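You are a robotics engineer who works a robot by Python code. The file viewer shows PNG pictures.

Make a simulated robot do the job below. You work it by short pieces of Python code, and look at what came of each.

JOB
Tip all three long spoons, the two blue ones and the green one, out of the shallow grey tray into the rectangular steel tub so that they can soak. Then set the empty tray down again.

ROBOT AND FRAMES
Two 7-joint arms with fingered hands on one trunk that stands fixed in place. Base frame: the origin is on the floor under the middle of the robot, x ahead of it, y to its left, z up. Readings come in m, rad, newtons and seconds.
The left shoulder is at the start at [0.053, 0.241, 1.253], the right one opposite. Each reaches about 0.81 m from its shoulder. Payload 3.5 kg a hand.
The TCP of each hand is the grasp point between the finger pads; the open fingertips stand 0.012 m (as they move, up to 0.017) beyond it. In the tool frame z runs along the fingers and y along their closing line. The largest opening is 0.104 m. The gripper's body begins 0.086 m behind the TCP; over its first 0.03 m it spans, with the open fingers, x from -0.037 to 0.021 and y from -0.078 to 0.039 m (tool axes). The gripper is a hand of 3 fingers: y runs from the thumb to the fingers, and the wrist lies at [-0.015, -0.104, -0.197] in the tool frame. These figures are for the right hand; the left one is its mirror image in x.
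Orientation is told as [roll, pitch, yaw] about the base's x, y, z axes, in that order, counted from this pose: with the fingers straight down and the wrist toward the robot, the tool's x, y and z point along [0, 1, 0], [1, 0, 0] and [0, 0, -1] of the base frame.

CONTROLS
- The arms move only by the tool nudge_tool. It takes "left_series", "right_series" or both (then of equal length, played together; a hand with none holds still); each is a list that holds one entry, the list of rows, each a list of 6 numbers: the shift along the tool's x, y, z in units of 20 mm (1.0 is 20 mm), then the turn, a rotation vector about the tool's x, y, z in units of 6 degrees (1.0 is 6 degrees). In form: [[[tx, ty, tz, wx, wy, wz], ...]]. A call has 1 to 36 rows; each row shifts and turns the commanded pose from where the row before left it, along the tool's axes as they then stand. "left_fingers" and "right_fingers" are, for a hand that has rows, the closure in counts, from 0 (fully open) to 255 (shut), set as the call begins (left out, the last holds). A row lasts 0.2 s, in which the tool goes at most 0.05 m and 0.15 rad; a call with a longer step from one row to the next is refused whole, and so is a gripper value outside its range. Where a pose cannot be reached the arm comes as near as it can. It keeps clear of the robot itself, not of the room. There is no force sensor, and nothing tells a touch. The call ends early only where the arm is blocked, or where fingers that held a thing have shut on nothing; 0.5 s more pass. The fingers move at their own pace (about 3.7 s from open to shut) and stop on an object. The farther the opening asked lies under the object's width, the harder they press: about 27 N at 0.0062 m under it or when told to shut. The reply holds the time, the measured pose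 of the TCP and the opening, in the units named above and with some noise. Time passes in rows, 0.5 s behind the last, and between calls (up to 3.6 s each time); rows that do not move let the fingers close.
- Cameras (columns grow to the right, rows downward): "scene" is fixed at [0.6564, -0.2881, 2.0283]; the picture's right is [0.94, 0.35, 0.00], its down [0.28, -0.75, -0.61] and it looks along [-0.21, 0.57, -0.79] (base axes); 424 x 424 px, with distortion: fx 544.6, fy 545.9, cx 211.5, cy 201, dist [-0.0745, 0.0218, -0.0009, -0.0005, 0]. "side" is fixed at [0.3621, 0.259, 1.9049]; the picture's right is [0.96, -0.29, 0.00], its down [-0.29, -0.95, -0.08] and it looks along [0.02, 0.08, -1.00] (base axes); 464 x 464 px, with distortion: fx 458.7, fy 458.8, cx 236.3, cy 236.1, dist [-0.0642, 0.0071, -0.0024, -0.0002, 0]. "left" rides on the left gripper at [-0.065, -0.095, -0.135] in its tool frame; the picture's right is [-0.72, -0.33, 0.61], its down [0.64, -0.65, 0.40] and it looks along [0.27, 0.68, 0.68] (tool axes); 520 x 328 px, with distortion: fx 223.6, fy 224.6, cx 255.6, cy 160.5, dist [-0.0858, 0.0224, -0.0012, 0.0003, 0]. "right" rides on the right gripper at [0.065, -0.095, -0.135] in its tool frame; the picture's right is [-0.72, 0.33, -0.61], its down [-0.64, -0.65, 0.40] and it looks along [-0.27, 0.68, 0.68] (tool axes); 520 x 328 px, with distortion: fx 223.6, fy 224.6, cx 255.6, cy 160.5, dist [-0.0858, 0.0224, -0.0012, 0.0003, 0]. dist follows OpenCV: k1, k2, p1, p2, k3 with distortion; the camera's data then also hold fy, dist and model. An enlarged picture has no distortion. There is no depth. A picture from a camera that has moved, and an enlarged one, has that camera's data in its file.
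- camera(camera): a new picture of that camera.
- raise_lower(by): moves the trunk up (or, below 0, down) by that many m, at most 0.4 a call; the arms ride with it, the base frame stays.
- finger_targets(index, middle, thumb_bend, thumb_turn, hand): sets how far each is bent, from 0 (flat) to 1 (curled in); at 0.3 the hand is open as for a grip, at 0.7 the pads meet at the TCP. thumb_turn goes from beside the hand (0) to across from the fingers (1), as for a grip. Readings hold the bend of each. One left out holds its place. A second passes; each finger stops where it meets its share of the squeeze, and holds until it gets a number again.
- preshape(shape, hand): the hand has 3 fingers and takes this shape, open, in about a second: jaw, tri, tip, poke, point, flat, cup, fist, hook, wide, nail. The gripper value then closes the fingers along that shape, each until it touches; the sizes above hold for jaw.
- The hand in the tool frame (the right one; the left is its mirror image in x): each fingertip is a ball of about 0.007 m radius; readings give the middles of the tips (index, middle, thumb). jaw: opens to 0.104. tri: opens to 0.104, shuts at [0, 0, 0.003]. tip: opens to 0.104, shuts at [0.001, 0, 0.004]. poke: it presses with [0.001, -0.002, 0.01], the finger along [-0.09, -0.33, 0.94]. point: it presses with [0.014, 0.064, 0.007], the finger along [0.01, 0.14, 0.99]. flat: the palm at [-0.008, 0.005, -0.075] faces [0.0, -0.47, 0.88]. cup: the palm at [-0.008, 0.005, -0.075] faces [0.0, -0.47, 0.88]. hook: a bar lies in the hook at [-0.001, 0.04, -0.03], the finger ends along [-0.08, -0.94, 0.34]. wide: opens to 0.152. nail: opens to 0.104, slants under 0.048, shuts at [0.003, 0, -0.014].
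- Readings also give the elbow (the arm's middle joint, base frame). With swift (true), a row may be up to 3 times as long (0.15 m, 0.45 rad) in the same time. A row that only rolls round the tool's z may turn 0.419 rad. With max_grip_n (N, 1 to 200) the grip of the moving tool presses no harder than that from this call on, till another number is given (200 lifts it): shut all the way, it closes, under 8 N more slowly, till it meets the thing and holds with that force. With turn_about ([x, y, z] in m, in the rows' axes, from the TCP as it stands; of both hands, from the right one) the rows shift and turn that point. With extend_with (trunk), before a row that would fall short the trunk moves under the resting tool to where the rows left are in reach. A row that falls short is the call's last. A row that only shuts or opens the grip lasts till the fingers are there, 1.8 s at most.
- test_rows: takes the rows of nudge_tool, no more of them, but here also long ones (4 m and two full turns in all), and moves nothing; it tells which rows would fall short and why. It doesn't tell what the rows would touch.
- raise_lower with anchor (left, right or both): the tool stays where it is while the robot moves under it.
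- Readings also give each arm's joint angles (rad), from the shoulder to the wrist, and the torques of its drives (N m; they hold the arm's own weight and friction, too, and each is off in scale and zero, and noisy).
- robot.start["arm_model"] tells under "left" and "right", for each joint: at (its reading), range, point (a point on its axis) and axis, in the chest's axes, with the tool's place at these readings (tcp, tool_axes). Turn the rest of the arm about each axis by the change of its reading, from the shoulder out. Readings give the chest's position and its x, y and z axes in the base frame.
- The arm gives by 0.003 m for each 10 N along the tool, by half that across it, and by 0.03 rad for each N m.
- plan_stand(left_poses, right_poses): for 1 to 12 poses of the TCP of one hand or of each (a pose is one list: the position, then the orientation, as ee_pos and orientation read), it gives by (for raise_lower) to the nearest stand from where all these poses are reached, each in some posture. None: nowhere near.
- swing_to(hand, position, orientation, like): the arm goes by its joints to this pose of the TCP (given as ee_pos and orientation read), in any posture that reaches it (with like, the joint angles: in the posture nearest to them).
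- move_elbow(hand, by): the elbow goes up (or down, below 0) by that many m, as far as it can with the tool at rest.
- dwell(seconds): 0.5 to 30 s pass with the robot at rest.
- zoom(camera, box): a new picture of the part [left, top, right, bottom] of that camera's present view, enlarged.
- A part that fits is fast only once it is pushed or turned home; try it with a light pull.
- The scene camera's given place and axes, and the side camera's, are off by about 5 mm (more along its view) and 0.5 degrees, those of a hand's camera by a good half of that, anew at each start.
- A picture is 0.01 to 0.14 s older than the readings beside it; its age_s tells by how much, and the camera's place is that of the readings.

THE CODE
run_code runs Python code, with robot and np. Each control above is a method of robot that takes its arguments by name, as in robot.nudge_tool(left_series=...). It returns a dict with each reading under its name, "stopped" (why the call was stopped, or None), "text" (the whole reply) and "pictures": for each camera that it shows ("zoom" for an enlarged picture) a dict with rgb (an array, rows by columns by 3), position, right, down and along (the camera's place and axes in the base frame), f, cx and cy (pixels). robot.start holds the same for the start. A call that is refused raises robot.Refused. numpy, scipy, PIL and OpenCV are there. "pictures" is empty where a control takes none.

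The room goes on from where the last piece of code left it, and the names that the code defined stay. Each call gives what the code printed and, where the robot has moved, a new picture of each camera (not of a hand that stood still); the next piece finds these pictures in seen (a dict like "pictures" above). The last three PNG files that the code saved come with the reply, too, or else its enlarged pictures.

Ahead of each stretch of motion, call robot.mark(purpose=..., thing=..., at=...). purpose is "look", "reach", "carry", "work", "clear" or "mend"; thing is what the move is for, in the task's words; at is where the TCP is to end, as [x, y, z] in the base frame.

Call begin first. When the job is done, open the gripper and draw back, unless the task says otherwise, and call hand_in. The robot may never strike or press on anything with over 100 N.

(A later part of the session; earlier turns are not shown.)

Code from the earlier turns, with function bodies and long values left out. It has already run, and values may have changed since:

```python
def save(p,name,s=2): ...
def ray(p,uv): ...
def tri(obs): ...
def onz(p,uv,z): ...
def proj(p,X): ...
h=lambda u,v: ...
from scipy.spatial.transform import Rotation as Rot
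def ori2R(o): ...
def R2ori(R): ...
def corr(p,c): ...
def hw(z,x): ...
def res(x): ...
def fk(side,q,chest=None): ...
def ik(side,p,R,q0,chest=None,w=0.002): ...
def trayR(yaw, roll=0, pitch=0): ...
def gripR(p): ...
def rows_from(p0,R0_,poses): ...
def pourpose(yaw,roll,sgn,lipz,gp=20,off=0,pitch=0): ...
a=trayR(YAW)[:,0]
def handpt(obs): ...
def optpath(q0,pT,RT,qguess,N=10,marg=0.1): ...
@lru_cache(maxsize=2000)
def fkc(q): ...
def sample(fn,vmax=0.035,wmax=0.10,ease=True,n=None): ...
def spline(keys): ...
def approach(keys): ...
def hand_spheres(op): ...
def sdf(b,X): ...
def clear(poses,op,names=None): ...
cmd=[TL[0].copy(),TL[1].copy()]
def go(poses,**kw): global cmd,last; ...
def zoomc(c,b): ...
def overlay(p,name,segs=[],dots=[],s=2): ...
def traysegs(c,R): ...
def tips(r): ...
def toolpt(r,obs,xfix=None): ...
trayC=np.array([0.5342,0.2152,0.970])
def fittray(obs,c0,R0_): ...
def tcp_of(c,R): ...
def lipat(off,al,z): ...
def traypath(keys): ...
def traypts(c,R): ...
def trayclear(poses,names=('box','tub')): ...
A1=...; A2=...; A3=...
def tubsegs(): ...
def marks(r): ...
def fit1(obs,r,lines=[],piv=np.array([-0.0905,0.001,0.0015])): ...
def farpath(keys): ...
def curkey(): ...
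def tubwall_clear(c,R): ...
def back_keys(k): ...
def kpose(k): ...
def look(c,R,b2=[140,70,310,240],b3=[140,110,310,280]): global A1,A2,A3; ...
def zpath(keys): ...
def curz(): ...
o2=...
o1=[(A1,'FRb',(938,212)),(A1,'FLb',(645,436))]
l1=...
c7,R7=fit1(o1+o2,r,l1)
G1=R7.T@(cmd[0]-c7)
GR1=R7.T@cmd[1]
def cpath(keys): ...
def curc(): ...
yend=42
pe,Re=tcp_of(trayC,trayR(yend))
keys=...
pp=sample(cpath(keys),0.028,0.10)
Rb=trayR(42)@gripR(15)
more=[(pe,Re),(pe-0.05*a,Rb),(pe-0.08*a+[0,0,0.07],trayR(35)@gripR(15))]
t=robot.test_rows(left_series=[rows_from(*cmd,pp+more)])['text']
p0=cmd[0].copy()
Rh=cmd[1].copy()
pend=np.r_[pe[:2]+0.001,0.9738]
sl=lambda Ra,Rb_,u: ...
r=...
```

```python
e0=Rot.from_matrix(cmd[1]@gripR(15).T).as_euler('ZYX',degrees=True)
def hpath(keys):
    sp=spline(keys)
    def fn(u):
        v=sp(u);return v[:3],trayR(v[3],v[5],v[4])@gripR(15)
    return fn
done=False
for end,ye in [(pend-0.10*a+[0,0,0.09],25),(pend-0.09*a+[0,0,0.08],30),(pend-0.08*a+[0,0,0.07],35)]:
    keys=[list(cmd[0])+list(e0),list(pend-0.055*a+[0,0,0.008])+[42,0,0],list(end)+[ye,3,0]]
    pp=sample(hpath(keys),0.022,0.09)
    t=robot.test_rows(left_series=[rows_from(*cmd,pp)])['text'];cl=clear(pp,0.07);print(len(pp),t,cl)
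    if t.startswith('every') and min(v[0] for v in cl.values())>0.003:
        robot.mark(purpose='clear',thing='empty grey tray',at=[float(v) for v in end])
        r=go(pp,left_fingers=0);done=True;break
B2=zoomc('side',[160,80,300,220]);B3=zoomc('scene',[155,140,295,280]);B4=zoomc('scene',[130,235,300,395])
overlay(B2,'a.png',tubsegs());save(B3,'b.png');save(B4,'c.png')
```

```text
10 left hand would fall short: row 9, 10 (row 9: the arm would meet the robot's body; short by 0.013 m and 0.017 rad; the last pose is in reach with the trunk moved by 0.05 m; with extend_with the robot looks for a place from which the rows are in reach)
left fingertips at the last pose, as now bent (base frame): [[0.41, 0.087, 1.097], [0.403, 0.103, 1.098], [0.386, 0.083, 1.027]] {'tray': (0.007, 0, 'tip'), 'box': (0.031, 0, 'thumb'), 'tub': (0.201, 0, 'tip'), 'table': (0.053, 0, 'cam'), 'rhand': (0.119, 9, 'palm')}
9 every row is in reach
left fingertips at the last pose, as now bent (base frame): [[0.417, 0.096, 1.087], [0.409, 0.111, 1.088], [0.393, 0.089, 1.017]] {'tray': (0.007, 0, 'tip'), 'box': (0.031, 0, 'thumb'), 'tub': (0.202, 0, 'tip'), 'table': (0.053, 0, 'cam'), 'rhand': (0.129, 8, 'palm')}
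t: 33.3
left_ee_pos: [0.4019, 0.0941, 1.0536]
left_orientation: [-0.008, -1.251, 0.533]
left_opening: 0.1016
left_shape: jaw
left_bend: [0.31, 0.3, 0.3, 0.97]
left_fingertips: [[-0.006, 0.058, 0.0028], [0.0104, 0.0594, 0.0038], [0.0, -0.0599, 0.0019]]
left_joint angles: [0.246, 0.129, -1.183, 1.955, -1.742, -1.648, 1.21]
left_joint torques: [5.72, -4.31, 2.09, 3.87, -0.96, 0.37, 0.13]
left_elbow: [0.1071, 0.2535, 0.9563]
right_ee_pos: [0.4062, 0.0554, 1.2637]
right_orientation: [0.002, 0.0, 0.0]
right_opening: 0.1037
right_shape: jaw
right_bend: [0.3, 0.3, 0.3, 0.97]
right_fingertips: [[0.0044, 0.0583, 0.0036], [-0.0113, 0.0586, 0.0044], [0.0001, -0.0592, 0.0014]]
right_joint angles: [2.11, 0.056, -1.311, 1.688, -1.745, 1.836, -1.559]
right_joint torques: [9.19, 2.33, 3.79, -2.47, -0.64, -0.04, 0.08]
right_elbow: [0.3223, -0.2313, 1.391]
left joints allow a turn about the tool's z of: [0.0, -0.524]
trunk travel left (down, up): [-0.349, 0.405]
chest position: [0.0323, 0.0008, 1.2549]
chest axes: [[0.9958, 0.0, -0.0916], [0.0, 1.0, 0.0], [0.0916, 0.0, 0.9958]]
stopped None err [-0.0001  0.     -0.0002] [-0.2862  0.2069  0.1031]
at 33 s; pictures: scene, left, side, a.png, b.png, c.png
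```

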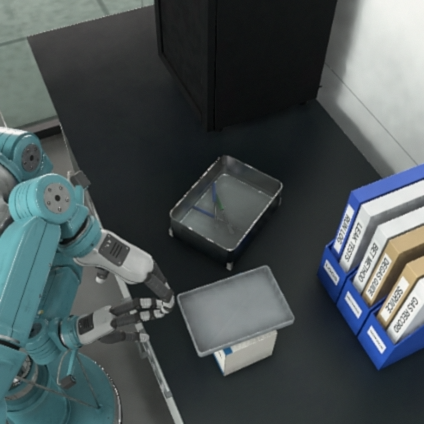

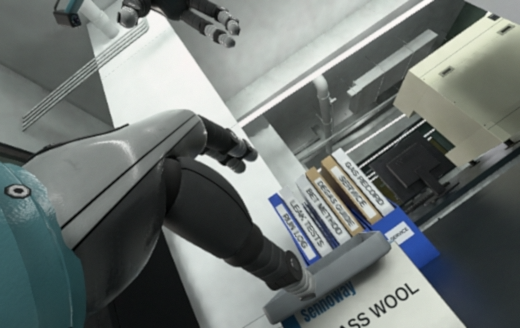

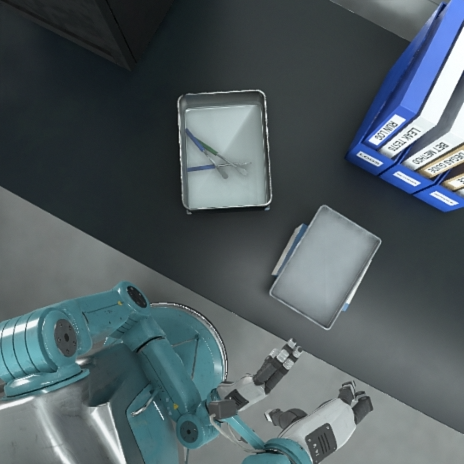

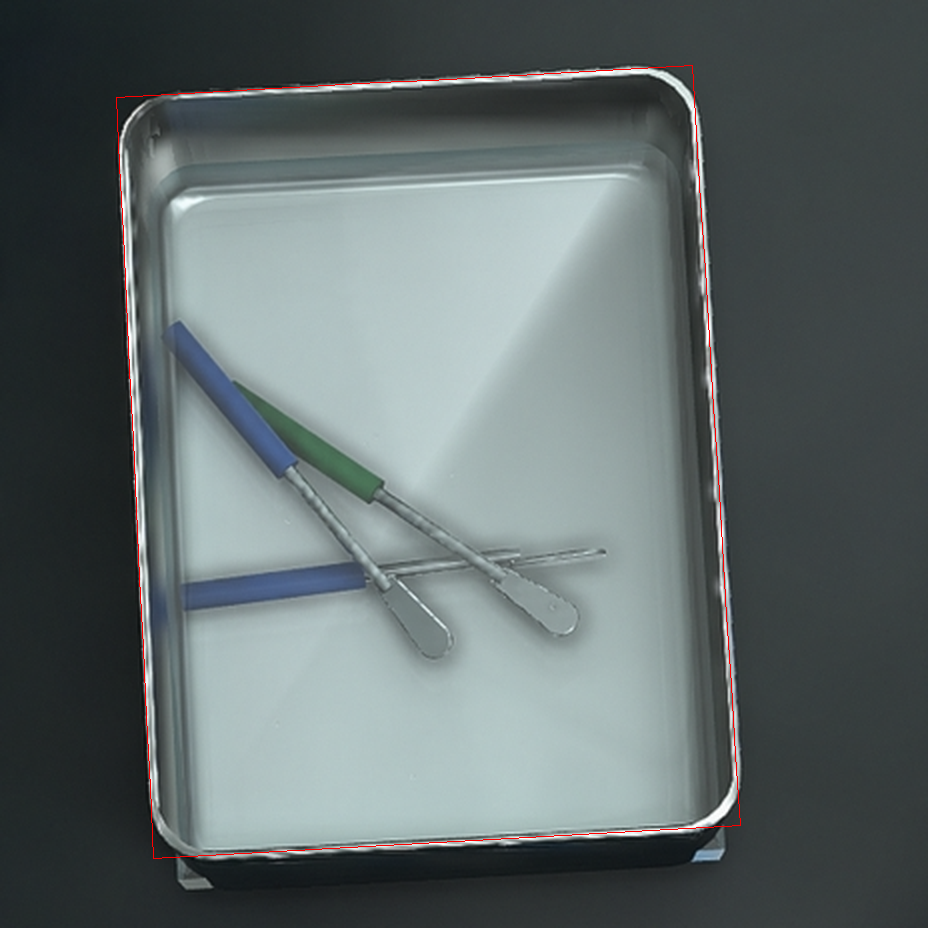

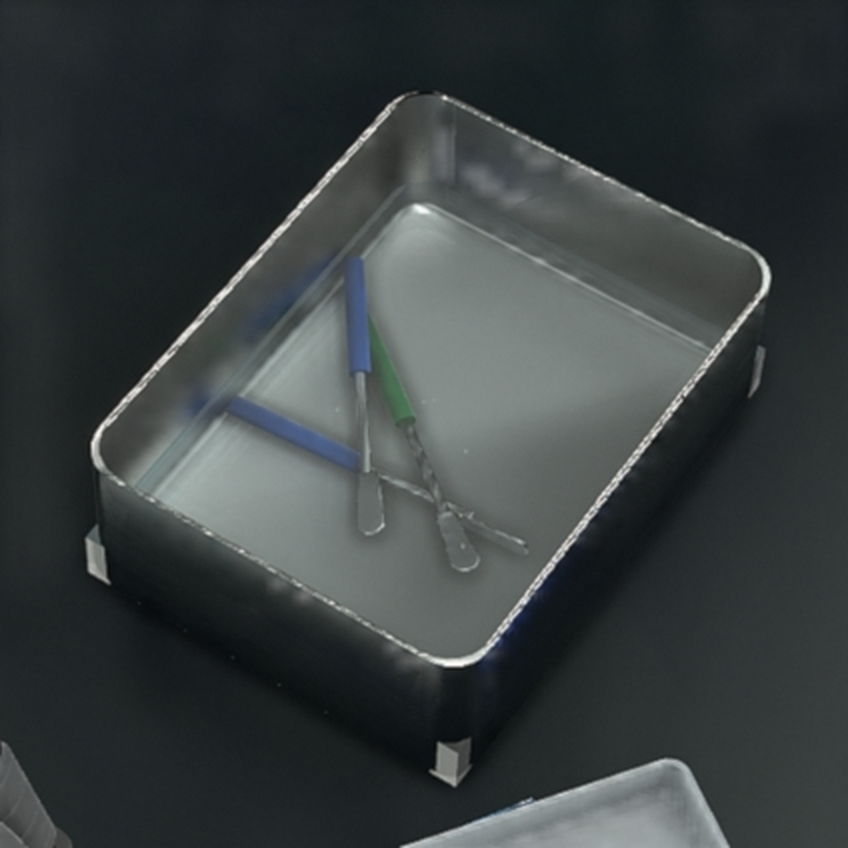

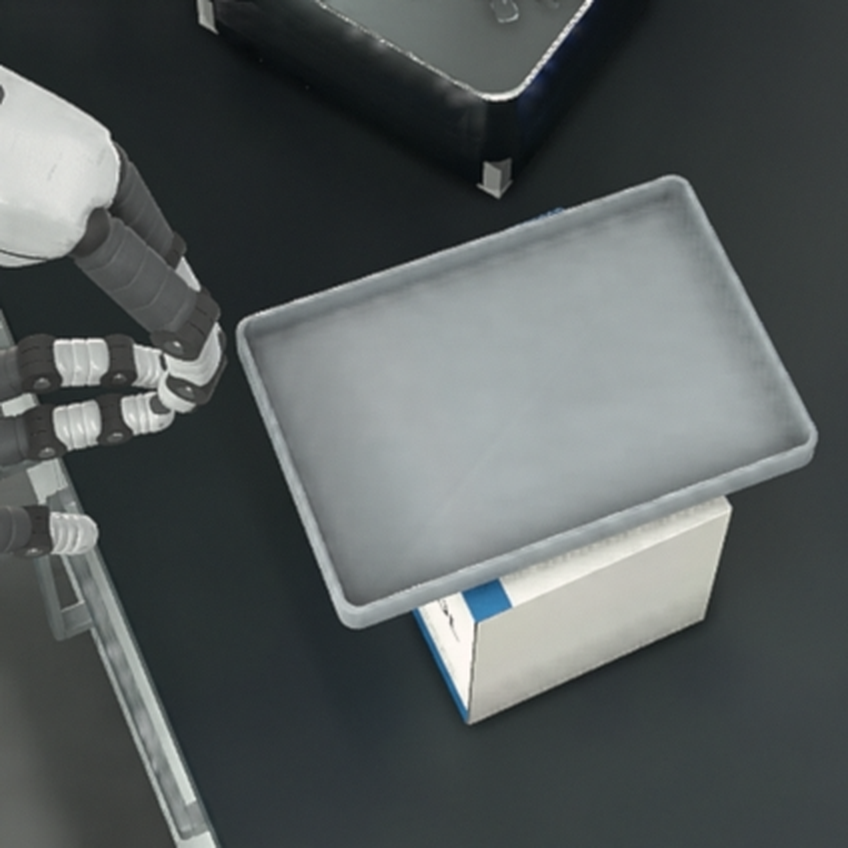

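Request:
hand_in()

```text
Handed in.
```

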